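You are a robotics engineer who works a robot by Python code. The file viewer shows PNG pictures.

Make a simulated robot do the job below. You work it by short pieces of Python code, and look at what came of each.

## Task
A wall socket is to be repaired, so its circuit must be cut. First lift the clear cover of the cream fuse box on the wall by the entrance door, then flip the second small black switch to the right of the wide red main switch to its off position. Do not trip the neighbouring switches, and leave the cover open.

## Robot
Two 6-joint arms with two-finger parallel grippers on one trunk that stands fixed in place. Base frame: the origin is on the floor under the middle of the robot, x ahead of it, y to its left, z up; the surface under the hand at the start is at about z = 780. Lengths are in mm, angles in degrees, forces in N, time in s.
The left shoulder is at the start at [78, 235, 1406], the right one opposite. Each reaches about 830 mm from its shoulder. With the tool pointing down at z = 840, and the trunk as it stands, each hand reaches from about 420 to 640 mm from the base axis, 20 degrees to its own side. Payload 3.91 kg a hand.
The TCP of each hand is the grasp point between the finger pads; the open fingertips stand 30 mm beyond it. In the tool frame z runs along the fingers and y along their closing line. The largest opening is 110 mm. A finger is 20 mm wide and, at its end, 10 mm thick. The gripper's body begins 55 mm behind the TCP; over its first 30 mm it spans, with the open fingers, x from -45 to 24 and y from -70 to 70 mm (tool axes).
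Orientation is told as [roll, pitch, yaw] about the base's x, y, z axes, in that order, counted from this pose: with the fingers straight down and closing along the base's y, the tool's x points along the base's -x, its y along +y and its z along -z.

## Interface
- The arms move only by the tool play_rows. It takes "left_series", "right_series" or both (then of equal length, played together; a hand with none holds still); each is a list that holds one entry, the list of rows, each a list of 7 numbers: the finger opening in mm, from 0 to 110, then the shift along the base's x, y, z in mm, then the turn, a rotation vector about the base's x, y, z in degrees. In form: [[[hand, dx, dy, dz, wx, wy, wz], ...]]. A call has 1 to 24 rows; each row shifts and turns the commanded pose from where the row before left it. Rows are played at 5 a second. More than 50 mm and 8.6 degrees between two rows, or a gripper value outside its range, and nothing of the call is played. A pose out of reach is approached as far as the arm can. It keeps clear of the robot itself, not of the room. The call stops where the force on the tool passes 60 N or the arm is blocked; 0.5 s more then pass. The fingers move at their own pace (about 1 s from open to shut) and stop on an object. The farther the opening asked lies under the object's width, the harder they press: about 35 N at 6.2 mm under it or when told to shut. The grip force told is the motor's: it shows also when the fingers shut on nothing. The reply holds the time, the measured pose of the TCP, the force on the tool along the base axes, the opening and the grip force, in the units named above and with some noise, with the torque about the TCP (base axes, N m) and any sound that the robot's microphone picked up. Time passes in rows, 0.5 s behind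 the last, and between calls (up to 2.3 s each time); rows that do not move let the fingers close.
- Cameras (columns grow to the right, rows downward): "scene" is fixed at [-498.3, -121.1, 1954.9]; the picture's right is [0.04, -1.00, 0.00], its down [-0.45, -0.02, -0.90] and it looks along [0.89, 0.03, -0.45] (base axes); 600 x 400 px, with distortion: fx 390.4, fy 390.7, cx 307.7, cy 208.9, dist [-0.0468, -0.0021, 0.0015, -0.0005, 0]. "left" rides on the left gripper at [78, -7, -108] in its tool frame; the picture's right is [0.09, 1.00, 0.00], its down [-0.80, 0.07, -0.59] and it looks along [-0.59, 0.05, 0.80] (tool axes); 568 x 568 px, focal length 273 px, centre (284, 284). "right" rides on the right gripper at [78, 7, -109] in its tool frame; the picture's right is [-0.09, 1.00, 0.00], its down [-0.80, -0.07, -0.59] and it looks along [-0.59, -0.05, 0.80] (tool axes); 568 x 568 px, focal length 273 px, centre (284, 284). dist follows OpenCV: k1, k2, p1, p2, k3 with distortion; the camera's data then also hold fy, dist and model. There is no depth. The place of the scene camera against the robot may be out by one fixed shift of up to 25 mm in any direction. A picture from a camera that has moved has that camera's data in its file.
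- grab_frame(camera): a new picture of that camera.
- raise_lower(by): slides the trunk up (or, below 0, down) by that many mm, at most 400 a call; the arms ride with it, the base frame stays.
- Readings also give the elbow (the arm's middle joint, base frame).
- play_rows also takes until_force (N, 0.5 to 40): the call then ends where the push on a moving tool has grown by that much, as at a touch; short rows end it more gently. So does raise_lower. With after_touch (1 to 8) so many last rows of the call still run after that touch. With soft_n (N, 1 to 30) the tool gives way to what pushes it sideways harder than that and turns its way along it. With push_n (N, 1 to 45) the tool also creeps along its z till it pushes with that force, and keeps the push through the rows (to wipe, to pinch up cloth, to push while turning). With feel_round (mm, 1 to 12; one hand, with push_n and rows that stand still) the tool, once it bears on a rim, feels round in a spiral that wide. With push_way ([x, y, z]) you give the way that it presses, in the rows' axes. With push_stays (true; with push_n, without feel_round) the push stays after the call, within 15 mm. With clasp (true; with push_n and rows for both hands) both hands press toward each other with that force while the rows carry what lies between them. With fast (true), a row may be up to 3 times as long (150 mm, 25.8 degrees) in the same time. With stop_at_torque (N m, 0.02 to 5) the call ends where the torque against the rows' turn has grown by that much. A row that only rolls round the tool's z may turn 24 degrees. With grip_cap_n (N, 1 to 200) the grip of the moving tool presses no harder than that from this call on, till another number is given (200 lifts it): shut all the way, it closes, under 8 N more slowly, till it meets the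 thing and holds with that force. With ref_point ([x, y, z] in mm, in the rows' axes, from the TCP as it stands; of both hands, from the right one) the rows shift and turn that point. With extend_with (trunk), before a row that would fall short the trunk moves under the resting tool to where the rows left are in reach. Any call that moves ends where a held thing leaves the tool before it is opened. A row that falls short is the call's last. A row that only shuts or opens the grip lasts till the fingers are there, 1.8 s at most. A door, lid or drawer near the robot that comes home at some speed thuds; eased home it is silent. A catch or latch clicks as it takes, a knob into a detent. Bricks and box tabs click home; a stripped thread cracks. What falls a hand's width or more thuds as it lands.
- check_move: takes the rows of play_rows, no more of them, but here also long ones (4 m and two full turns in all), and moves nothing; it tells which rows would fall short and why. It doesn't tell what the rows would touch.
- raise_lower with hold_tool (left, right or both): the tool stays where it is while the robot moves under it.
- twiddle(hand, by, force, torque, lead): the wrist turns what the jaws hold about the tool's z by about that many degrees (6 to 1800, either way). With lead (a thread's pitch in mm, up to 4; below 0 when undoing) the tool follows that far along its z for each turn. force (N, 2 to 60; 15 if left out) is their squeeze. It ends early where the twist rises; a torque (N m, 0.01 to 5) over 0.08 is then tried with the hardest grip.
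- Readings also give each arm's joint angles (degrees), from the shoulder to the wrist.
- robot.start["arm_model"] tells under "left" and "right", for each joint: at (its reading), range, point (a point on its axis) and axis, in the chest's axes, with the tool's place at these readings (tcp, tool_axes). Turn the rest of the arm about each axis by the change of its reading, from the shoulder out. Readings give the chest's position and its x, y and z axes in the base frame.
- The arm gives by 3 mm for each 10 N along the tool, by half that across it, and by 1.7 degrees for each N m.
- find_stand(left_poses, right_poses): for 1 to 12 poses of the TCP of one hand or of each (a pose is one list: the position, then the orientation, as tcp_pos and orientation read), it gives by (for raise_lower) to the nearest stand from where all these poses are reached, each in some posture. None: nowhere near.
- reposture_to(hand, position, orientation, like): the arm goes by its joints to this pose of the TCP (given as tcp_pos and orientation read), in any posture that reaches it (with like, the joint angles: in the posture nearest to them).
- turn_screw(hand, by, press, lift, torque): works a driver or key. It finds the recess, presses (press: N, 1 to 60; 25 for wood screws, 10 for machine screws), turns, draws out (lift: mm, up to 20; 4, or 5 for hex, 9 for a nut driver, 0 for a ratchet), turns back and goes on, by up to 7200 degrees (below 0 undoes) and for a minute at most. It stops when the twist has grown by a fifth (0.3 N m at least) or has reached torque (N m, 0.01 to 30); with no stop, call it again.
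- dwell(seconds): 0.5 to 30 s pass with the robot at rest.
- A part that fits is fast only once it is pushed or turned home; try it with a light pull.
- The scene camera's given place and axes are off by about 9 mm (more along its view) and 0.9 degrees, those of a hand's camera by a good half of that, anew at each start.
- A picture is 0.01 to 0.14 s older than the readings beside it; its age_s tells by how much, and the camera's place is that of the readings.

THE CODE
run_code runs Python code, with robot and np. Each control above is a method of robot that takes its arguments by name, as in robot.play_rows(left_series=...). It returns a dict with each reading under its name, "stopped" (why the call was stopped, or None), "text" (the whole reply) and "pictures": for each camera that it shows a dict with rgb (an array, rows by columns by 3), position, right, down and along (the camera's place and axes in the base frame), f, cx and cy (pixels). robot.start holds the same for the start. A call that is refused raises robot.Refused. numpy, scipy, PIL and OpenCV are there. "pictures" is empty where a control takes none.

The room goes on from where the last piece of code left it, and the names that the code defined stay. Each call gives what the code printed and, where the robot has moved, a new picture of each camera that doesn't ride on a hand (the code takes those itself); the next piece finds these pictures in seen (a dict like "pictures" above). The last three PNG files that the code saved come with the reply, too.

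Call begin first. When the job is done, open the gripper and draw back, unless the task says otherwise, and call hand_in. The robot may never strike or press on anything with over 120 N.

Request:
begin()

```text
The code runs in /workdir/runs/start0.
t: 0.0
left_tcp_pos: [395.1, 564.9, 1528.0]
left_orientation: [-0.2, 0.0, 0.1]
left_contact_force: [0.4, 0.5, -0.4]
left_moment: [-0.01, 0.02, 0.04]
left_gripper_width: 109.8
left_grip_force: 0.1
left_joint angles: [-6.2, 137.2, 0.0, 69.5, 137.0, -98.9, -15.4]
left_elbow: [116.2, 472.9, 1660.4]
right_tcp_pos: [641.3, -234.2, 1115.7]
right_orientation: [-0.2, 0.0, 0.0]
right_contact_force: [0.4, -0.1, -0.2]
right_moment: [-0.02, -0.01, -0.01]
right_gripper_width: 110.1
right_grip_force: 0.1
right_joint angles: [48.8, 11.5, 0.0, 68.4, 13.9, -115.9, 8.4]
right_elbow: [367.9, -267.1, 1195.2]
trunk travel left (down, up): [-901.0, 39.0]
chest position: [5.3, 2.5, 1406.8]
chest axes: [[1.0, 0.0, -0.004], [0.0, 1.0, -0.0014], [0.004, 0.0014, 1.0]]
at 0 s; pictures: scene
```

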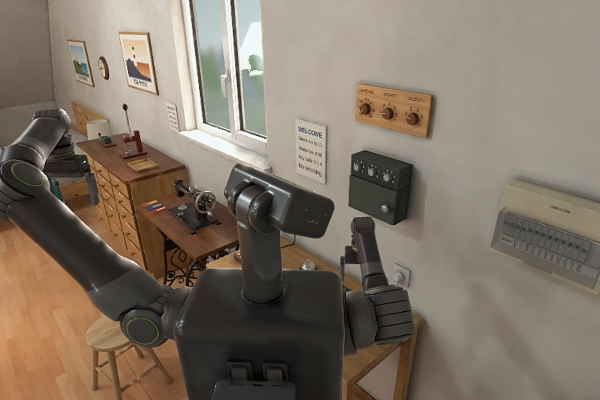

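```python
from PIL import Image
import json
print({k:v for k,v in robot.start.items() if k not in('pictures','text')})
def save(p,name,scale=1,crop=None):
    im=Image.fromarray(p['rgb'].astype(np.uint8))
    if crop: im=im.crop(crop)
    if scale!=1: im=im.resize((int(im.width*scale),int(im.height*scale)),Image.LANCZOS)
    im.save(name)
s=robot.start['pictures']['scene']
print({k:v for k,v in s.items() if k!='rgb'})
save(s,'s.png',5,(440,150,600,320))
r=robot.grab_frame(camera='right'); print(r['pictures'].keys())
p=r['pictures']['right'];save(p,'r.png',1.5)
print({k:v for k,v in p.items() if k!='rgb'})
p=robot.grab_frame(camera='left')['pictures']['left'];save(p,'l.png',1.5)
```

```text
{'stopped': None, 't': 0.0, 'left_tcp_pos': [395.1, 564.9, 1528.0], 'left_orientation': [-0.2, 0.0, 0.1], 'left_contact_force': [0.4, 0.5, -0.4], 'left_moment': [-0.01, 0.02, 0.04], 'left_gripper_width': 109.8, 'left_grip_force': 0.1, 'left_joint angles': [-6.2, 137.2, 0.0, 69.5, 137.0, -98.9, -15.4], 'left_elbow': [116.2, 472.9, 1660.4], 'right_tcp_pos': [641.3, -234.2, 1115.7], 'right_orientation': [-0.2, 0.0, 0.0], 'right_contact_force': [0.4, -0.1, -0.2], 'right_moment': [-0.02, -0.01, -0.01], 'right_gripper_width': 110.1, 'right_grip_force': 0.1, 'right_joint angles': [48.8, 11.5, 0.0, 68.4, 13.9, -115.9, 8.4], 'right_elbow': [367.9, -267.1, 1195.2], 'trunk travel left (down, up)': [-901.0, 39.0], 'chest position': [5.3, 2.5, 1406.8], 'chest axes': [[1.0, 0.0, -0.004], [0.0, 1.0, -0.0014], [0.004, 0.0014, 1.0]], 'arm_model': {'left': {'at': [-6.17, 137.25, 0.0, 69.52, 136.98, -98.93, -15.43], 'range': [[-66.0, 170.0], [-23.0, 147.0], [0.0, 0.0], [2.0, 144.0], [-164.0, 164.0], [-115.0, 115.0], [-172.0, 172.0]], 'point': [[74.4, 163.1, 0.7], [72.5, 233.0, 0.9], [78.3, 304.3, 77.8],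 [111.8, 471.1, 255.2], [194.1, 508.0, 284.8], [381.7, 559.7, 316.8], [382.1, 559.8, 261.8]], 'axis': [[0.001, -0.9686, -0.2487], [0.9946, 0.0267, -0.1001], [0.0, 0.0, 0.0], [-0.0875, 0.734, -0.6735], [-0.9511, -0.2625, -0.1625], [0.266, -0.964, 0.0003], [-0.0073, -0.0017, 1.0]], 'slides': [False, False, False, False, False, False, False], 'tcp': [383.1, 560.0, 126.8], 'tool_axes': [[-1.0, 0.0001, -0.0073], [0.0001, 1.0, 0.0017], [0.0073, 0.0017, -1.0]]}, 'right': {'at': [48.84, 11.47, 0.0, 68.4, 13.85, -115.86, 8.37], 'range': [[-66.0, 170.0], [-23.0, 147.0], [0.0, 0.0], [2.0, 144.0], [-164.0, 164.0], [-115.0, 115.0], [-172.0, 172.0]], 'point': [[74.4, -166.9, 0.3], [87.4, -235.5, 6.0], [166.6, -247.4, -61.9], [364.6, -271.5, -205.6], [456.1, -262.9, -181.9], [631.0, -237.1, -94.6], [631.4, -237.0, -149.6]], 'axis': [[-0.001, -0.9693, 0.2461], [-0.6552, -0.1853, -0.7324], [0.0, 0.0, 0.0], [0.0366, -0.9761, 0.2141], [0.887, 0.1305, 0.443], [0.1458, -0.9893, -0.0006], [0.0075, 0.0017, -1.0]], 'slides': [False, False, False, False, False, False, False], 'tcp': [632.4, -236.8, -284.6], 'tool_axes': [[-1.0, -0.0002, -0.0075], [-0.0002, 1.0, 0.0017], [0.0075, 0.0017, -1.0]]}}}
{'position': array([-498.3, -121.1, 1954.9]), 'right': array([ 0.0385, -0.9993,  0.    ]), 'down': array([-0.4452, -0.0172, -0.8953]), 'along': array([ 0.8946,  0.0345, -0.4456]), 'f': 390.4, 'cx': 307.7, 'cy': 208.9, 'fy': 390.7, 'dist': array([-0.0468, -0.0021,  0.0015, -0.0005,  0.    ]), 'model': 'radial', 'age_s': 0.035}
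dict_keys(['right'])
{'position': array([ 563.9, -227.9, 1225.8]), 'right': array([ 8.780e-02,  9.961e-01, -5.000e-04]), 'down': array([ 0.8015, -0.0703,  0.5938]), 'along': array([ 0.5915, -0.0526, -0.8046]), 'f': 272.7, 'cx': 284.0, 'cy': 284.0, 'age_s': 0.027}
at 0 s; pictures: s.png, r.png, l.png
```

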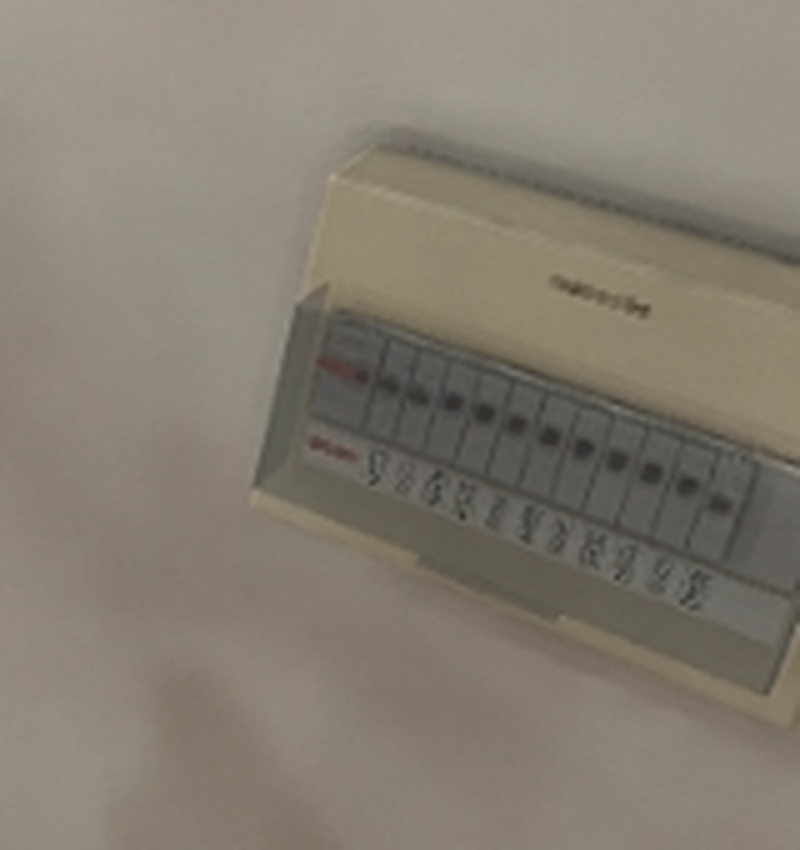

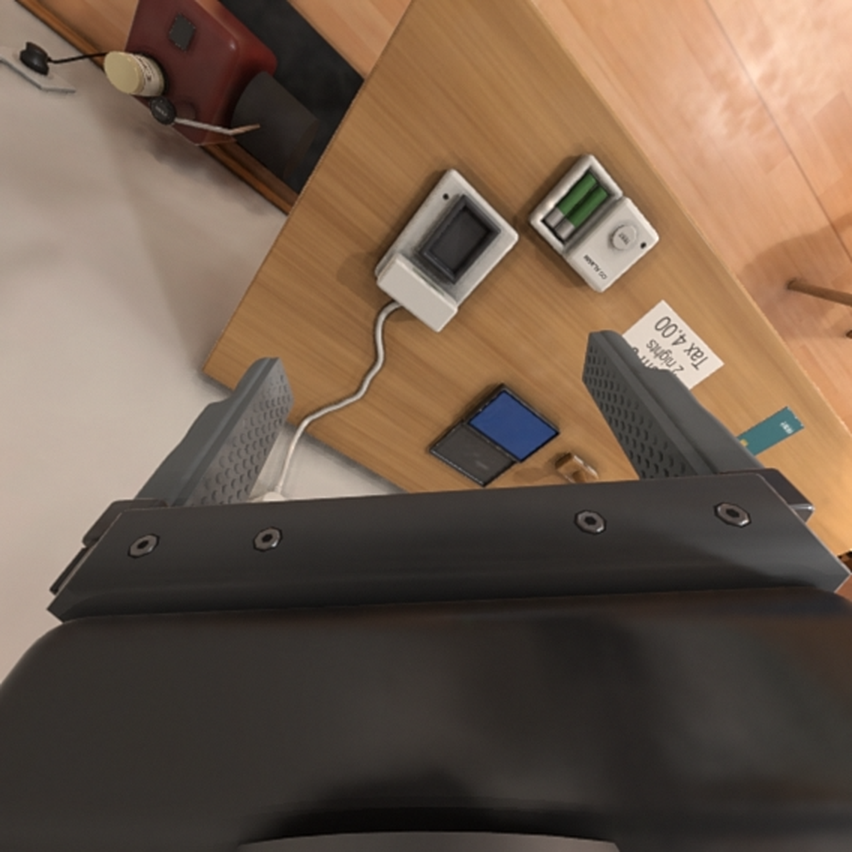

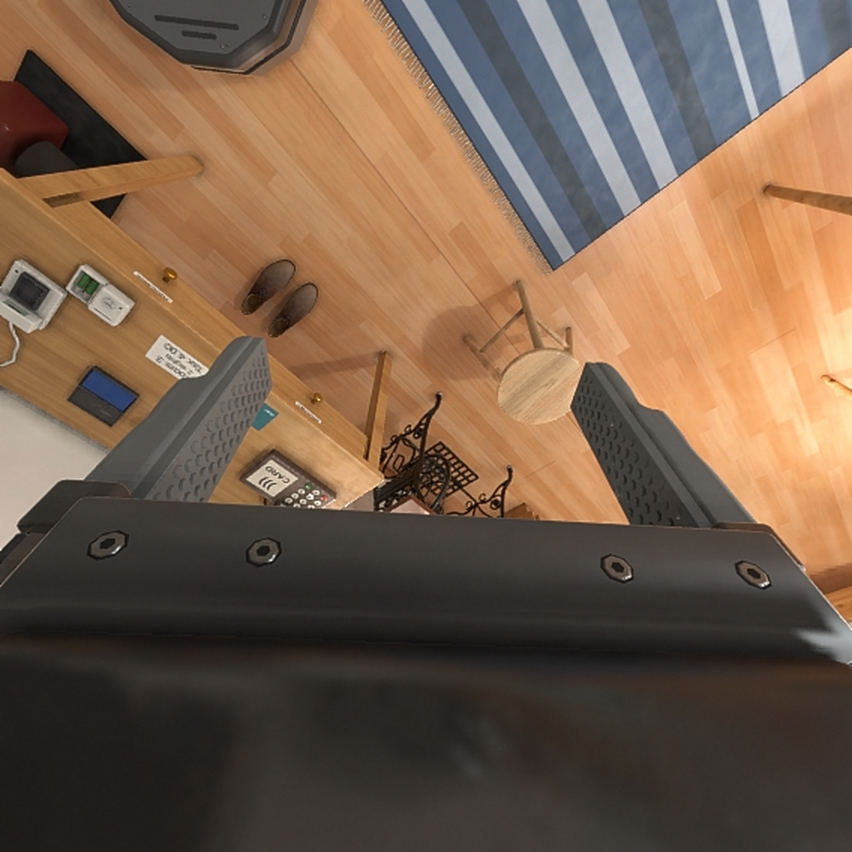

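```python
import cv2
from scipy.spatial.transform import Rotation as Rot
np.set_printoptions(precision=1,suppress=True)
def ray(p,u,v):
    if 'dist' in p and p['dist'] is not None:
        K=np.array([[p['f'],0,p['cx']],[0,p.get('fy',p['f']),p['cy']],[0,0,1]])
        x,y=cv2.undistortPoints(np.array([[[u,v]]],float),K,np.array(p['dist'],float))[0,0]
    else: x,y=(u-p['cx'])/p['f'],(v-p['cy'])/p['f']
    d=p['along']+x*p['right']+y*p['down']
    return np.array(p['position']),d/np.linalg.norm(d)
def hit(p,u,v,P0,n):
    o,d=ray(p,u,v); t=(np.array(P0)-o)@n/(d@n); return o+t*d
def proj(p,P):
    q=np.array(P)-p['position']; z=q@p['along']
    return np.array([p['cx']+p['f']*(q@p['right'])/z,p['cy']+p['f']*(q@p['down'])/z])
pr=r['pictures']['right']
Z=np.array([0,0,1.])
a=hit(pr,205/1.5,372/1.5,[0,0,780],Z);b=hit(pr,390/1.5,492/1.5,[0,0,780],Z);c=hit(pr,410/1.5,2/1.5,[0,0,780],Z)
d1=hit(pr,530/1.5,2/1.5,[0,0,780],Z);d2=hit(pr,850/1.5,435/1.5,[0,0,780],Z)
print(a,b,c,d1,d2)
for u_,v_ in((a,b),(a,c),(d1,d2)): print(np.degrees(np.arctan2(*(v_-u_)[[1,0]])))
print(hit(s,423,320,[0,0,780],Z))
w=(d2-d1)/np.linalg.norm(d2-d1); n=np.array([w[1],-w[0],0]);print(w*100,n*100)
for name,(u,v) in dict(tl=(380,148),tr=(800,268)).items():
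    print(name,hit(s,440+u/5,150+v/5,a+n*20,n))
for name,(u,v) in dict(ftl=(332,178),fbl=(250,505),fbr=(790,728),red=(340,370),tab=(490,590)).items():
    print(name,hit(s,440+u/5,150+v/5,a-n*60,n))
save(s,'s.png',2)
```

```text
[ 785.2 -521.6  780. ] [1012.4 -323.3  780. ] [ 487.7 -233.8  780. ] [ 495.8 -142.   780. ] [958.  322.8 780. ]
41.11526115640832
135.95228029029914
45.16241389969365
[ 805.1 -569.5  780. ]
[70.5 70.9  0. ] [ 70.9 -70.5   0. ]
tl [ 619.7 -716.4 1511. ]
tr [ 458.8 -878.2 1510.5]
ftl [ 561.5 -661.5 1514.7]
fbl [ 562.6 -660.4 1288.7]
fbr [ 346.6 -877.6 1287.6]
red [ 539.9 -683.2 1399.3]
tab [ 460.4 -763.2 1296.9]
at 0 s; pictures: s.png
```

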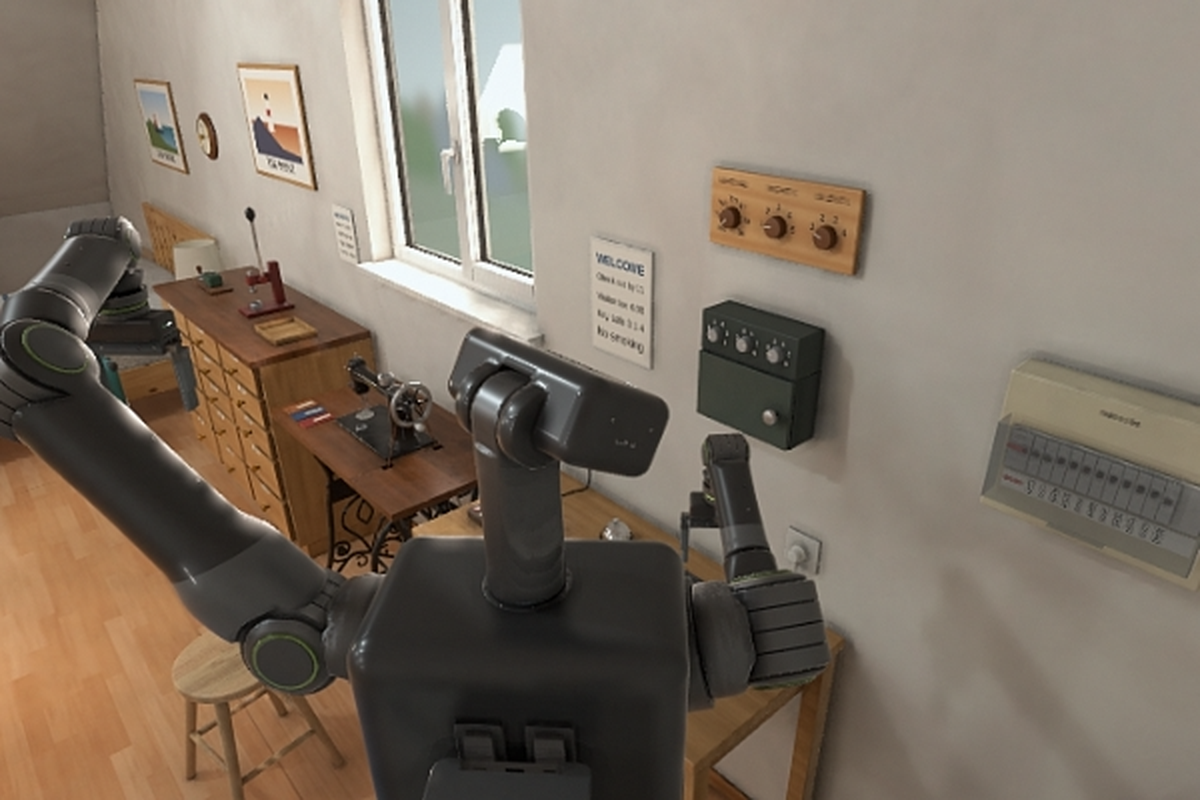

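```python
n=np.array([1,-1,0])/2**.5; w=np.array([1,1,0])/2**.5
def W(a,b,c): return a*n+b*w+c*Z
def toW(P): P=np.array(P); return np.array([P@n,P@w,P[2]])
R0=np.diag([-1.,1,-1])
def Rof(o): return Rot.from_euler('xyz',o,degrees=True).as_matrix()@R0
def Oof(R): return Rot.from_matrix(R@R0.T).as_euler('xyz',degrees=True)
last=r
def pose(rr=None):
    rr=rr or last
    return np.array(rr['right_tcp_pos']),Rof(rr['right_orientation'])
def rows_to(P0,Ra,P1,Rb,g,step=40,astep=7,N=None):
    rv=Rot.from_matrix(Rb@Ra.T).as_rotvec(degrees=True); d=np.array(P1)-P0
    N=N or max(1,int(np.ceil(max(np.linalg.norm(d)/step,np.linalg.norm(rv)/astep))))
    return [[float(g)]+list(map(float,d/N))+list(map(float,rv/N)) for _ in range(N)]
def show(rr):
    P,R=pose(rr)
    print('t',rr['t'],'stop',rr['stopped'],'tcpW',toW(P),'ori',rr['right_orientation'],'F(W)',toW(rr['right_contact_force']),'M',rr['right_moment'],'g',rr['right_gripper_width'],rr['right_grip_force'],'q',rr['right_joint angles'],'elbowW',toW(rr['right_elbow']))
    for l in rr['text'].split('\n'):
        if not l.startswith(('left_','right_','t:','chest','trunk travel')): print('   >',l)
P,R=pose()
print(toW(P))
P1=W(700,-215,1420);R1=Rof([0,-73,-45])
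rows=rows_to(P,R,P1,R1,110)
print(len(rows))
print(robot.check_move(right_series=[rows])['text'])
print(robot.find_stand(right_poses=[list(P1)+[0,-73,-45]])['text'])
```

```text
Traceback (most recent call last):
  File "code3", line 21, in <module>
    P,R=pose()
        ~~~~^^
  File "code3", line 11, in pose
    return np.array(rr['right_tcp_pos']),Rof(rr['right_orientation'])
                    ~~^^^^^^^^^^^^^^^^^
KeyError: 'right_tcp_pos'
at 0 s; pictures: none, as the robot has not moved
```

```python
print(r.keys(), r['text'])
last=robot.start
P,R=pose()
print(toW(P))
P1=W(700,-215,1420);R1=Rof([0,-73,-45])
rows=rows_to(P,R,P1,R1,110)
print(len(rows))
print(robot.check_move(right_series=[rows])['text'])
print(robot.find_stand(right_poses=[list(map(float,P1))+[0,-73,-45]])['text'])
```

```text
dict_keys(['stopped', 'text', 'taken', 'pictures']) taken
[ 619.1  287.9 1115.7]
15
right hand would fall short: row 1, 2, 3, 4, 5, 6, 7, 8, 9, 10, 11, 12, 13, 14, 15 (row 1: joint 5 at its end (1 is at the shoulder); short by 38.0 mm and 5.0 degrees; the last pose is in reach with the trunk moved by -350.0 mm; with extend_with the robot looks for a place from which the rows are in reach)
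by: -400.0
at 0 s; pictures: scene
```

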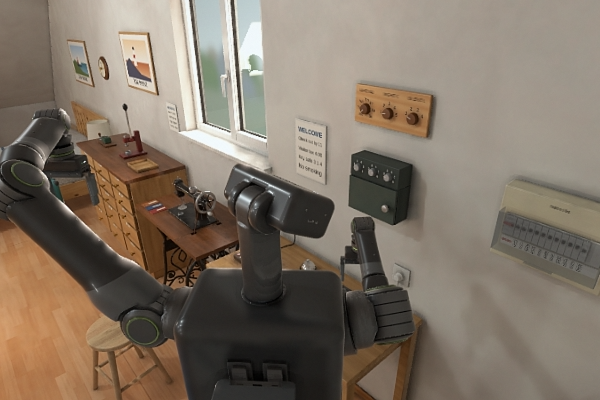

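```python
from scipy.optimize import least_squares
M=robot.start['arm_model']['right']
at=np.array(M['at']);pts=np.array(M['point']);axs=np.array(M['axis']);rng=np.array(M['range'])
CA=np.array(robot.start['chest axes']).T; CP=np.array(robot.start['chest position'])
act=[0,1,3,4,5,6]
def fk(q,dz=0,full=False):
    Rm=np.eye(3);t=np.zeros(3);J=[]
    for i in range(7):
        J.append(CA@(Rm@pts[i]+t)+CP+[0,0,dz])
        if i==2: continue
        Ri=Rot.from_rotvec(axs[i]/np.linalg.norm(axs[i])*np.radians(q[i]-at[i])).as_matrix()
        t=t+Rm@(pts[i]-Ri@pts[i]);Rm=Rm@Ri
    P=CA@(Rm@np.array(M['tcp'])+t)+CP+[0,0,dz]
    R=CA@Rm@np.array(M['tool_axes']).T
    return (P,R,J) if full else (P,R)
print(fk(at))
def ik(P,R,dz,q0):
    def f(x):
        q=np.zeros(7);q[act]=x;p,r_=fk(q,dz)
        return np.r_[p-P,Rot.from_matrix(r_@R.T).as_rotvec()*300]
    x0=np.clip(np.array(q0,float)[act],rng[act,0]+.01,rng[act,1]-.01)
    o=least_squares(f,x0,bounds=(rng[act,0],rng[act,1]),max_nfev=60)
    q=np.zeros(7);q[act]=o.x
    return q,np.linalg.norm(o.fun)
rs=np.random.RandomState(0)
def allik(P,R,dz,N=10):
    out=[]
    for k in range(N):
        q,e=ik(P,R,dz,rs.uniform(rng[:,0],rng[:,1]))
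        if e<1 and not any(np.abs(q-o).max()<3 for o in out): out.append(q)
    return out
import time;t0=time.time()
def Rw(pitch,roll=0,yaw=0):
    # pitch up from level, roll about the tool z (0: camera below), yaw to the left
    return Rof([0,-90-pitch,-45+yaw])@Rot.from_euler('z',roll,degrees=True).as_matrix()
for dz in (0,-200,-400):
  for Pw,pit in (((700,-215,1420),-17),((700,-215,1350),0),((840,-215,1290),0),((840,-110,1400),0),((720,-215,1480),20)):
    sol=allik(W(*Pw),Rw(pit),dz,8)
    print(dz,Pw,pit,[ (q.round(0),toW(fk(q,dz,True)[2][3]).round(0)) for q in sol])
print(time.time()-t0)
```

```text
(array([ 636.6, -234.7, 1120. ]), array([[-1., -0.,  0.],
       [-0.,  1.,  0.],
       [-0.,  0., -1.]]))
0 (700, -215, 1420) -17 []
0 (700, -215, 1350) 0 []
0 (840, -215, 1290) 0 [(array([-31.,  94.,   0.,  96., -25., -51., 130.]), array([ 453., -372., 1435.])), (array([-31.,  94.,   0.,  96., 155.,  51., -50.]), array([ 453., -372., 1435.]))]
0 (840, -110, 1400) 0 [(array([ -3.,  91.,   0., 104.,  -1., -58.,  93.]), array([ 481., -346., 1413.]))]
0 (720, -215, 1480) 20 []
-200 (700, -215, 1420) -17 []
-200 (700, -215, 1350) 0 []
-200 (840, -215, 1290) 0 []
-200 (840, -110, 1400) 0 [(array([  6., 117.,   0.,  94.,  31., -50.,  85.]), array([ 451., -320., 1370.])), (array([ 29.,  97.,   0.,  95.,  27., -62.,  59.]), array([ 498., -319., 1266.])), (array([  29.,   97.,    0.,   95., -153.,   62., -121.]), array([ 498., -318., 1266.]))]
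-200 (720, -215, 1480) 20 []
-400 (700, -215, 1420) -17 [(array([ 112.,   72.,    0.,   71.,    5., -114.,  -10.]), array([ 533., -165., 1190.])), (array([ 25., 141.,   0.,  65.,  98., -66.,  25.]), array([ 335., -310., 1271.]))]
-400 (700, -215, 1350) 0 []
-400 (840, -215, 1290) 0 []
-400 (840, -110, 1400) 0 [(array([ 93.,  67.,   0.,  65.,   8., -77.,   5.]), array([ 566., -130., 1123.])), (array([  -9.,  146.,    0.,   57.,  -90.,   30., -129.]), array([ 399., -210., 1292.]))]
-400 (720, -215, 1480) 20 [(array([ 35., 129.,   0.,  78.,  52., -42.,  49.]), array([ 377., -345., 1214.]))]
15.103325605392456
at 0 s; pictures: none, as the robot has not moved
```

```python
axn=[a_/np.linalg.norm(a_) if np.linalg.norm(a_)>0 else a_ for a_ in axs]
Ks=[np.array([[0,-a_[2],a_[1]],[a_[2],0,-a_[0]],[-a_[1],a_[0],0]]) for a_ in axn];K2=[k@k for k in Ks]
TC=np.array(M['tcp']);TA=np.array(M['tool_axes']).T;I3=np.eye(3)
def fk(q,dz=0,full=False):
    Rm=I3;t=np.zeros(3);J=[];A=[]
    off=CP+[0,0,dz]
    for i in range(7):
        J.append(CA@(Rm@pts[i]+t)+off);A.append(CA@Rm@axn[i])
        if i==2: continue
        th=np.radians(q[i]-at[i]);Ri=I3+np.sin(th)*Ks[i]+(1-np.cos(th))*K2[i]
        t=t+Rm@(pts[i]-Ri@pts[i]);Rm=Rm@Ri
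    P=CA@(Rm@TC+t)+off;R=CA@Rm@TA
    return (P,R,J,A) if full else (P,R)
def ik(P,R,dz,q0,it=60):
    q=np.array(q0,float)
    for k in range(it):
        p,r_,J,A=fk(q,dz,True)
        e=np.r_[P-p,cv2.Rodrigues(R@r_.T)[0].ravel()*300]
        if np.linalg.norm(e)<0.1:break
        Jm=np.array([np.r_[np.cross(A[i],p-J[i]),A[i]*300] for i in act]).T
        dq=np.degrees(np.linalg.solve(Jm.T@Jm+100*np.eye(6),Jm.T@e))
        m=np.abs(dq).max()
        if m>25:dq*=25/m
        q[act]=np.clip(q[act]+dq,rng[act,0],rng[act,1])
    return q,np.linalg.norm(e)
t0=time.time()
for dz in (30,-100,-200,-300,-400,-500):
  print('dz',dz)
  for Pw,pit in (((740,-180,1420),-10),((740,-180,1350),10),((840,-215,1290),0),((840,-215,1290),30),((840,-150,1400),25),((720,-215,1430),25),((740,-215,1520),35)):
    sol=allik(W(*Pw),Rw(pit),dz,8)
    print('  ',Pw,pit,[ q[act].round(0).astype(int).tolist() for q in sol])
print(time.time()-t0)
```

```text
dz 30
   (740, -180, 1420) -10 []
   (740, -180, 1350) 10 []
   (840, -215, 1290) 0 [[-24, 84, 94, -29, -47, 121]]
   (840, -215, 1290) 30 [[-9, 63, 77, -81, -54, 142], [-9, 63, 77, 99, 54, -38]]
   (840, -150, 1400) 25 [[-7, 76, 95, 130, 56, -64], [-7, 76, 95, -50, -56, 116]]
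   (720, -215, 1430) 25 []
   (740, -215, 1520) 35 []
dz -100
   (740, -180, 1420) -10 []
   (740, -180, 1350) 10 []
   (840, -215, 1290) 0 []
   (840, -215, 1290) 30 [[-21, 88, 90, 127, 63, -42], [-64, 126, 88, -23, -90, 172], [-21, 88, 90, -53, -63, 138], [-64, 126, 88, 157, 90, -8]]
   (840, -150, 1400) 25 []
   (720, -215, 1430) 25 []
   (740, -215, 1520) 35 []
dz -200
   (740, -180, 1420) -10 []
   (740, -180, 1350) 10 []
   (840, -215, 1290) 0 []
   (840, -215, 1290) 30 []
   (840, -150, 1400) 25 []
   (720, -215, 1430) 25 []
   (740, -215, 1520) 35 []
dz -300
   (740, -180, 1420) -10 []
   (740, -180, 1350) 10 []
   (840, -215, 1290) 0 []
   (840, -215, 1290) 30 []
   (840, -150, 1400) 25 []
   (720, -215, 1430) 25 []
   (740, -215, 1520) 35 []
dz -400
   (740, -180, 1420) -10 [[17, 141, 67, 94, -54, 33], [17, 141, 67, -86, 54, -147], [104, 72, 73, 10, -103, -3]]
   (740, -180, 1350) 10 []
   (840, -215, 1290) 0 []
   (840, -215, 1290) 30 []
   (840, -150, 1400) 25 [[68, 82, 75, 14, -47, 25], [0, 132, 71, 13, -31, 107]]
   (720, -215, 1430) 25 []
   (740, -215, 1520) 35 [[90, 83, 74, 22, -50, 5], [24, 131, 70, 25, -27, 79]]
dz -500
   (740, -180, 1420) -10 [[135, 58, 38, -16, -88, -15]]
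   (740, -180, 1350) 10 [[25, 135, 77, -117, 44, -128], [25, 135, 77, 63, -44, 52]]
   (840, -215, 1290) 0 [[5, 133, 57, 87, -33, 34], [88, 81, 62, 23, -73, 1]]
   (840, -215, 1290) 30 [[44, 100, 73, 15, -31, 53], [21, 115, 71, 5, -28, 88]]
   (840, -150, 1400) 25 [[100, 68, 53, 9, -46, -3], [-14, 145, 43, 49, -13, 87]]
   (720, -215, 1430) 25 [[104, 77, 72, 17, -68, -5], [24, 137, 67, 57, -30, 54]]
   (740, -215, 1520) 35 [[126, 66, 44, 9, -45, -22]]
15.220529794692993
at 0 s; pictures: none, as the robot has not moved
```

```python
qn=np.array([104,77,0,72,17,-68,-5.])
for dz in (-500,-550,-600):
  print('dz',dz)
  for Pw,pit in (((700,-200,1400),-10),((740,-180,1350),10),((840,-215,1290),0),((840,-215,1290),30),((760,-215,1320),30),((840,-150,1400),25),((720,-215,1430),25),((740,-215,1520),35),((820,-215,1560),45)):
    q,e=ik(W(*Pw),Rw(pit),dz,qn)
    print('  ',Pw,pit,q[act].round(0),round(e,1),'elbow',toW(fk(q,dz,True)[2][3]).round(0))
qa=np.array([75,45,0,85,15,-100,0.])
for s_ in np.linspace(0,1,6):
    q=at+(qa-at)*s_;p,R,J,A=fk(q,0,True)
    print(toW(p),Oof(R),toW(J[3]),toW(J[5]))
```

```text
dz -500
   (700, -200, 1400) -10 [ 128.   62.   56.  -10. -101.  -16.] 0.0 elbow [ 499. -122. 1153.]
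   (740, -180, 1350) 10 [ 92.  79.  81.  19. -83.   6.] 0.0 elbow [ 549. -202. 1027.]
   (840, -215, 1290) 0 [ 88.  81.  62.  23. -73.   1.] 0.1 elbow [ 548. -211. 1018.]
   (840, -215, 1290) 30 [ 44. 100.  73.  15. -31.  53.] 0.0 elbow [ 493. -317.  993.]
   (760, -215, 1320) 30 [ 57.  99.  87.  27. -46.  36.] 68.1 elbow [ 496. -311. 1001.]
   (840, -150, 1400) 25 [100.  68.  53.   9. -46.  -3.] 0.0 elbow [ 555. -136. 1052.]
   (720, -215, 1430) 25 [104.  77.  72.  17. -68.  -5.] 0.0 elbow [ 541. -187. 1060.]
   (740, -215, 1520) 35 [126.  66.  44.   9. -45. -22.] 0.1 elbow [ 506. -139. 1142.]
   (820, -215, 1560) 45 [129.  63.  27.  12. -22. -29.] 46.8 elbow [ 496. -128. 1156.]
dz -550
   (700, -200, 1400) -10 [145.  56.  32. -23. -89. -17.] 0.0 elbow [ 439. -122. 1163.]
   (740, -180, 1350) 10 [108.  70.  69.   8. -82.  -6.] 0.0 elbow [ 542. -148. 1028.]
   (840, -215, 1290) 0 [108.  72.  49.  10. -72. -10.] 0.1 elbow [ 540. -164. 1026.]
   (840, -215, 1290) 30 [ 74.  86.  65.  23. -36.  14.] 0.0 elbow [ 541. -244.  939.]
   (760, -215, 1320) 30 [ 73.  92.  78.  26. -49.  20.] 0.0 elbow [ 520. -278.  952.]
   (840, -150, 1400) 25 [118.  63.  35.   2. -40. -12.] 0.0 elbow [ 524. -113. 1070.]
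   (720, -215, 1430) 25 [120.  68.  58.   7. -64. -15.] 0.0 elbow [ 521. -145. 1069.]
   (740, -215, 1520) 35 [157.  59.   2.  -8. -23. -30.] 8.5 elbow [ 405. -170. 1179.]
   (820, -215, 1560) 45 [133.  59.  27.   9. -24. -30.] 90.5 elbow [ 482. -113. 1124.]
dz -600
   (700, -200, 1400) -10 [164.  52.   2. -35. -73. -13.] 48.5 elbow [ 359. -155. 1157.]
   (740, -180, 1350) 10 [123.  63.  54.  -2. -76. -13.] 0.0 elbow [ 513. -118. 1036.]
   (840, -215, 1290) 0 [130.  66.  25.  -6. -62. -17.] 0.0 elbow [ 495. -146. 1054.]
   (840, -215, 1290) 30 [ 95.  77.  53.  22. -38.  -7.] 0.0 elbow [ 551. -188.  934.]
   (760, -215, 1320) 30 [ 96.  79.  68.  20. -54.  -2.] 0.0 elbow [ 545. -201.  939.]
   (840, -150, 1400) 25 [126.  59.  29.   0. -38. -17.] 31.5 elbow [ 501. -102. 1053.]
   (720, -215, 1430) 25 [137.  61.  38.  -3. -55. -22.] 0.0 elbow [ 473. -131. 1082.]
   (740, -215, 1520) 35 [143.  56.  27.   5. -39. -35.] 74.7 elbow [ 444. -119. 1110.]
   (820, -215, 1560) 45 [136.  56.  27.   9. -26. -33.] 137.3 elbow [ 469. -102. 1088.]
[ 616.1  284.2 1120. ] [ 0.  -0.2  0. ] [ 451.4   70.6 1200.1] [ 615.6  283.7 1310. ]
[ 679.6  277.8 1202.6] [ -3.8 -12.9  -0.6] [ 488.2   60.9 1236.9] [ 640.8  257.1 1387.5]
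[ 729.7  262.1 1295.2] [ -8.1 -25.4  -0.1] [ 519.3   47.4 1277.6] [ 653.5  224.2 1465.1]
[ 764.4  236.3 1394.1] [-13.8 -37.7   1.8] [ 544.1   29.7 1320.6] [ 654.1  185.2 1540.1]
[ 782.4  200.1 1495. ] [-21.9 -49.4   6. ] [ 562.2    7.7 1364.2] [ 643.1  140.6 1609.7]
[ 783.4  153.9 1593.7] [-34.8 -60.1  14.9] [ 573.6  -18.7 1406.9] [ 621.7   91.4 1671.5]
at 0 s; pictures: none, as the robot has not moved
```

```python
def curdz(rr=None): return (rr or last)['chest position'][2]-CP[2]
def jrows(q0,q1,dz,g,N):
    rows=[];Pp,Rp=fk(q0,dz)
    for k in range(1,N+1):
        p,R=fk(q0+(q1-q0)*k/N,dz)
        rows+=rows_to(Pp,Rp,p,R,g,N=1);Pp,Rp=p,R
    return rows
qa=np.array([68,40,0,95,15,-100,0.])
for s_ in np.linspace(0,1,6):
    q=at+(qa-at)*s_;p,R,J,A=fk(q,0,True)
    print(toW(p),Oof(R),toW(J[3]),toW(J[5]))
rows=jrows(at,qa,0,110,16)
print(np.array(rows)[[0,1,-1]])
print(robot.check_move(right_series=[rows])['text'])
qv,e=ik(W(700,-200,1400),Rw(-10),-500,qn)
for s_ in np.linspace(0,1,6):
    q=qa+(qv-qa)*s_;p,R,J,A=fk(q,-500,True)
    print(toW(p),Oof(R),toW(J[3]),toW(J[5]))
```

```text
[ 616.1  284.2 1120. ] [ 0.  -0.2  0. ] [ 451.4   70.6 1200.1] [ 615.6  283.7 1310. ]
[ 669.7  280.9 1195.7] [ -3.2 -13.2   0.3] [ 482.    60.4 1228. ] [ 631.5  257.7 1380.3]
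[ 710.8  270.5 1279.4] [ -7.6 -26.    1.9] [ 509.1   47.9 1258.5] [ 636.   227.3 1448.7]
[ 737.9  252.6 1368.1] [-13.9 -38.4   5.6] [ 532.1   32.8 1291. ] [ 629.9  193.3 1512.7]
[ 749.9  227.4 1458.4] [-23.9 -49.8  12.7] [ 550.8   15.  1324.6] [ 614.   156.3 1570.6]
[ 746.5  195.5 1546.7] [-40.3 -59.3  26.1] [ 565.    -5.4 1358.5] [ 589.8  117.5 1620.7]
[[110.   12.5 -12.9  22.6  -0.9  -4.1  -0.1]
 [110.   11.3 -12.6  23.6  -1.   -4.1  -0. ]
 [110.   -9.4  -5.6  27.2  -1.9  -3.7  -0.1]]
every row is in reach
[ 746.5  195.5 1046.7] [-40.3 -59.3  26.1] [565.   -5.4 858.5] [ 589.8  117.5 1120.7]
[ 762.   145.6 1152.7] [-49.5 -63.9  26.7] [571.   -7.5 932.3] [ 590.1   85.7 1206.9]
[ 761.3   76.3 1247.9] [-54.9 -69.1  24.4] [ 565.2  -21.3 1002.3] [ 579.8   35.7 1286.9]
[ 747.4   -8.5 1324.2] [-53.4 -74.5  16.3] [ 549.6  -46.  1064.5] [ 561.2  -31.  1354.5]
[ 725.2 -103.1 1375.9] [-36.9 -79.2  -5.1] [ 526.6  -80.2 1115.7] [ 537.5 -111.2 1404.5]
[ 700. -200. 1400.] [ -0. -80. -45.] [ 499.1 -121.6 1153.5] [ 512.9 -200.  1433. ]
at 0 s; pictures: scene
```

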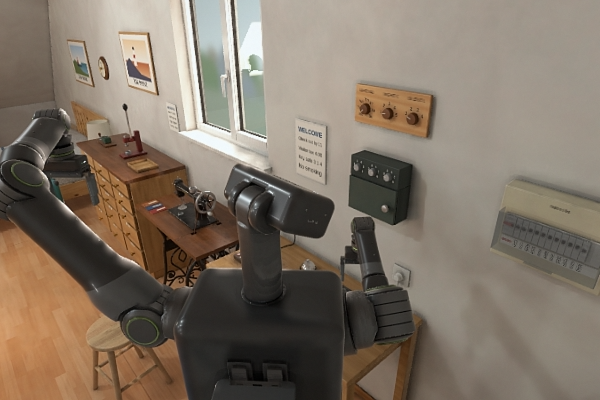

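```python
def play(rows,**kw):
    global last
    last=robot.play_rows(right_series=[rows],**kw);show(last);return last
qa=np.array([68,42,0,103,15,-100,0.])
for s_ in np.linspace(0,1,6):
    q=at+(qa-at)*s_;p,R,J,A=fk(q,0,True)
    print(toW(p),Oof(R),toW(J[3]),toW(J[5]))
rows=jrows(at,qa,0,110,18)
t_=robot.check_move(right_series=[rows])['text'];print(t_)
if 'every row' in t_: play(rows)
```

```text
[ 616.1  284.2 1120. ] [ 0.  -0.2  0. ] [ 451.4   70.6 1200.1] [ 615.6  283.7 1310. ]
[ 671.4  280.1 1204.4] [ -3.6 -14.8   0.5] [ 483.6   58.7 1228.7] [ 628.9  253.8 1387.7]
[ 710.6  267.4 1297.3] [ -8.7 -29.2   2.8] [ 511.8   44.2 1260.1] [ 627.9  218.9 1461.3]
[ 731.8  246.1 1394.3] [-16.8 -42.7   8.2] [ 535.6   26.9 1293.7] [ 613.8  180.3 1527.9]
[ 734.   216.8 1490.7] [-30.8 -54.7  19.2] [ 554.6    6.8 1328.4] [ 588.4  139.2 1584.9]
[ 717.6  181.  1581.5] [-55.4 -62.9  40.6] [ 568.6  -16.1 1363.2] [ 554.3   97.2 1630.5]
every row is in reach
t 4.8 stop None tcpW [ 721.3  181.4 1580.3] ori [-54.7, -62.7, 40.0] F(W) [ 0.6 -0.5 -0.9] M [0.0, 0.01, 0.02] g 110.1 0.2 q [68.0, 42.7, 0.0, 103.4, 15.8, -100.6, 0.3] elbowW [ 568.7  -19.4 1363.7]
   > right joints allow a turn about the tool's z of: [170.0, -170.0]
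at 5 s; pictures: scene
```

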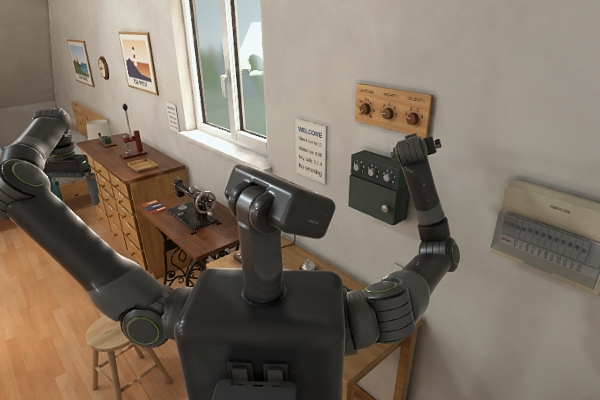

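```python
last=robot.raise_lower(by=-200);show(last)
q0=np.array(last['right_joint angles']);qm=q0+(qv-q0)*.5
for s_ in np.linspace(0,1,5):
    q=q0+(qv-q0)*s_;p,R,J,A=fk(q,curdz(),True)
    print(toW(p),Oof(R),toW(J[3]),toW(J[5]))
rows=jrows(q0,qm,curdz(),110,10)
t_=robot.check_move(right_series=[rows])['text'];print(t_)
if 'every row' in t_: play(rows)
print(curdz())
```

```text
t 7.8 stop None tcpW [ 721.2  182.  1378.7] ori [-54.7, -62.7, 40.0] F(W) [-0.4  0.2  0.3] M [0.0, 0.03, 0.03] g 110.1 0.0 q [67.8, 42.6, 0.0, 103.4, 15.7, -100.4, 0.4] elbowW [ 570.1  -21.6 1164.3]
[ 717.   177.7 1381.5] [-54.9 -62.9  40.1] [ 569.5  -19.8 1164.4] [ 553.8   94.  1431.4]
[ 739.1  113.8 1502.7] [-64.9 -67.8  39.1] [ 573.1  -21.3 1253.6] [ 560.3   57.2 1533.1]
[ 738.6   22.3 1603.9] [-66.9 -74.   31.9] [ 559.7  -40.2 1335.8] [ 552.1   -7.8 1624.6]
[ 722.5  -87.  1672.1] [-48.8 -79.8   7.1] [ 533.4  -74.8 1404.4] [ 534.   -96.5 1694.2]
[ 700.  -200.  1700.8] [ -0. -80. -45.] [ 499.1 -121.6 1454.3] [ 512.9 -200.  1733.8]
every row is in reach
t 10.5 stop None tcpW [ 740.7   26.1 1601.8] ori [-67.7, -73.9, 32.6] F(W) [0.5 0.5 0.7] M [0.03, 0.01, 0.02] g 110.1 0.1 q [97.7, 52.3, 0.0, 80.3, 2.6, -100.7, -7.9] elbowW [ 561.3  -39.5 1333.9]
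   > right joints allow a turn about the tool's z of: [180.0, -160.0]
-199.29999999999995
at 10 s; pictures: scene
```

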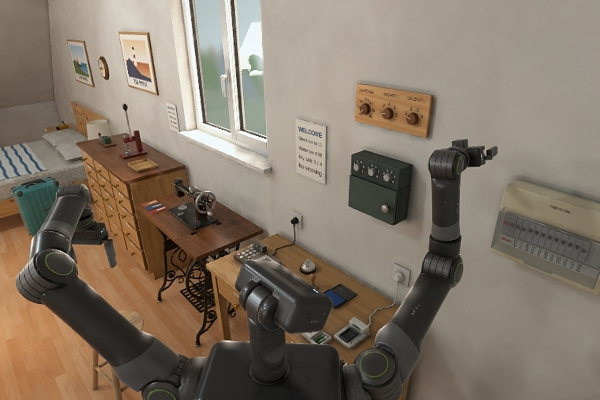

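```python
last=robot.raise_lower(by=-300);show(last)
def goto(Pw,R1,g,step=30,astep=5,dry=False,**kw):
    P,R=pose()
    rows=rows_to(P,R,W(*Pw),R1,g,step,astep)
    t_=robot.check_move(right_series=[rows])['text']
    if 'every row' not in t_ or dry: print(t_);return None
    return play(rows,**kw)
pics={}
def look(name,scale=1.8,crop=None):
    p=robot.grab_frame(camera='right')['pictures']['right'];pics[name]=p
    im=Image.fromarray(p['rgb'].astype(np.uint8)).rotate(180)
    if crop: im=im.crop(crop)
    im.resize((int(im.width*scale),int(im.height*scale)),Image.LANCZOS).save(name+'.png')
    print(name,'cam',toW(p['position']))
    return p
goto((700,-200,1400),Rw(-10),110)
look('v1')
```

```text
t 14.7 stop None tcpW [ 740.4   26.1 1301.3] ori [-68.0, -73.9, 32.9] F(W) [ 0.6 -0.4 -0.1] M [-0.03, -0.01, -0.03] g 110.1 0.1 q [97.8, 52.2, 0.0, 80.1, 2.5, -100.6, -8.0] elbowW [ 557.   -41.2 1034.4]
t 17.5 stop None tcpW [ 700.  -198.6 1402.9] ori [1.0, -79.7, -46.0] F(W) [-0.2 -0.5  0.5] M [-0.04, -0.02, 0.01] g 110.1 0.1 q [129.3, 61.5, 0.0, 54.7, -11.3, -100.7, -16.7] elbowW [ 496.2 -119.2 1160.2]
   > right joints allow a turn about the tool's z of: [180.0, -150.0]
v1 cam [ 579.5 -192.6 1346.2]
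at 18 s; pictures: scene, v1.png
```

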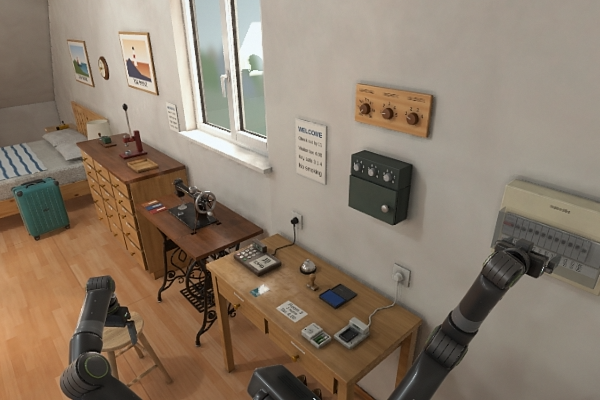

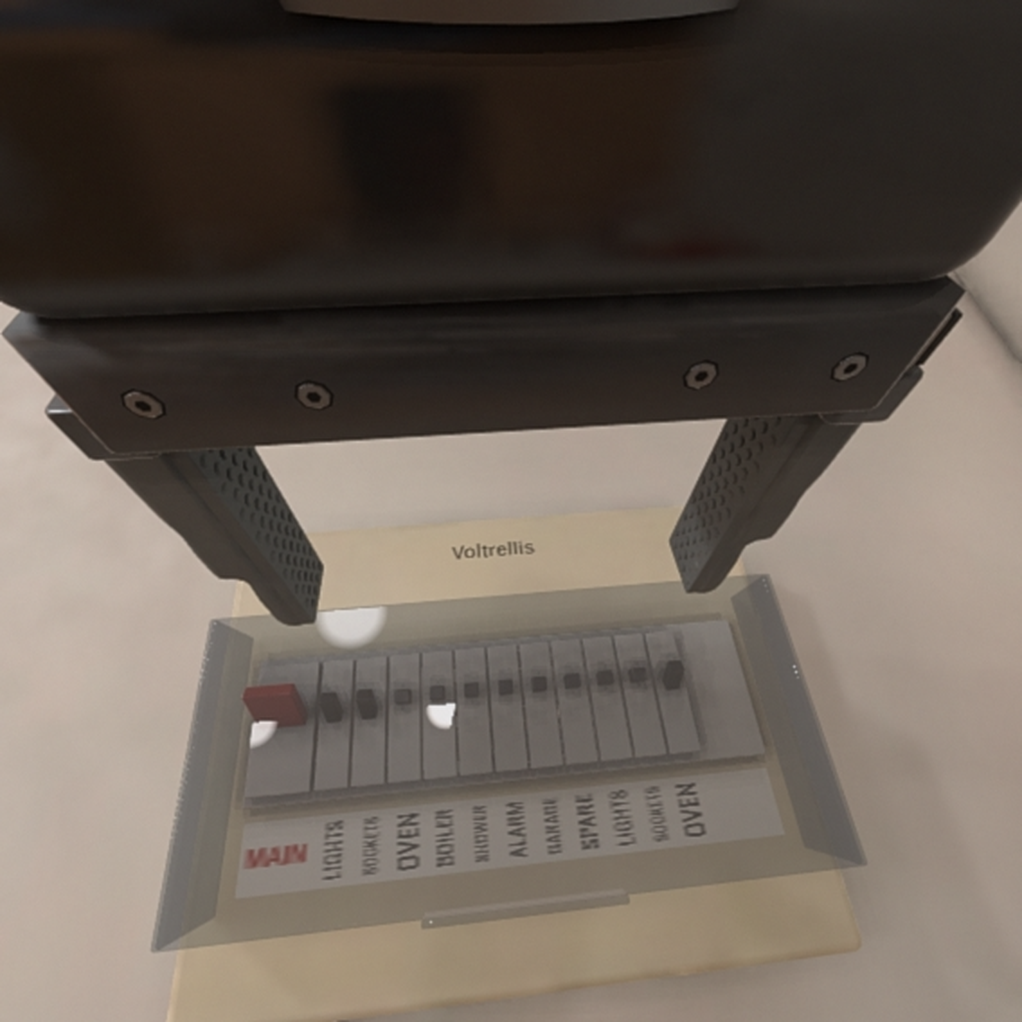

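```python
goto((760,-130,1370),Rw(-12),110)
look('v2',2.2,(0,200,568,568))
goto((760,-290,1370),Rw(-12),110)
look('v3',2.2,(0,200,568,568))
goto((770,-200,1440),Rw(-20),110)
look('v4',2.2,(0,200,568,568))
```

```text
t 18.8 stop None tcpW [ 761.1 -132.7 1369.5] ori [-0.3, -78.2, -44.9] F(W) [ 0.4 -0.4  0.5] M [0.0, 0.02, -0.02] g 110.1 0.0 q [118.5, 59.7, 0.0, 54.4, -7.6, -95.6, -8.3] elbowW [ 524.5  -92.7 1126.9]
   > right joints allow a turn about the tool's z of: [180.0, -160.0]
v2 cam [ 639.6 -125.1 1314.3]
t 20.6 stop None tcpW [ 759.8 -288.3 1369.9] ori [-1.0, -78.0, -43.9] F(W) [0.8 0.2 0.3] M [0.0, 0.01, -0.04] g 110.1 0.0 q [134.7, 70.1, 0.0, 38.6, -9.0, -88.1, -23.7] elbowW [ 487.6 -175.4 1156.1]
   > right joints allow a turn about the tool's z of: [190.0, -140.0]
v3 cam [ 636.4 -281.9 1316.9]
right hand would fall short: row 2, 3, 4 (row 2: joint 3 at its end (1 is at the shoulder); short by 11.0 mm and 1.0 degrees; the last pose is in reach with the trunk moved by 150.0 mm; with extend_with the robot looks for a place from which the rows are in reach)
v4 cam [ 636.4 -281.9 1316.9]
at 21 s; pictures: scene, v2.png, v3.png, v4.png
```

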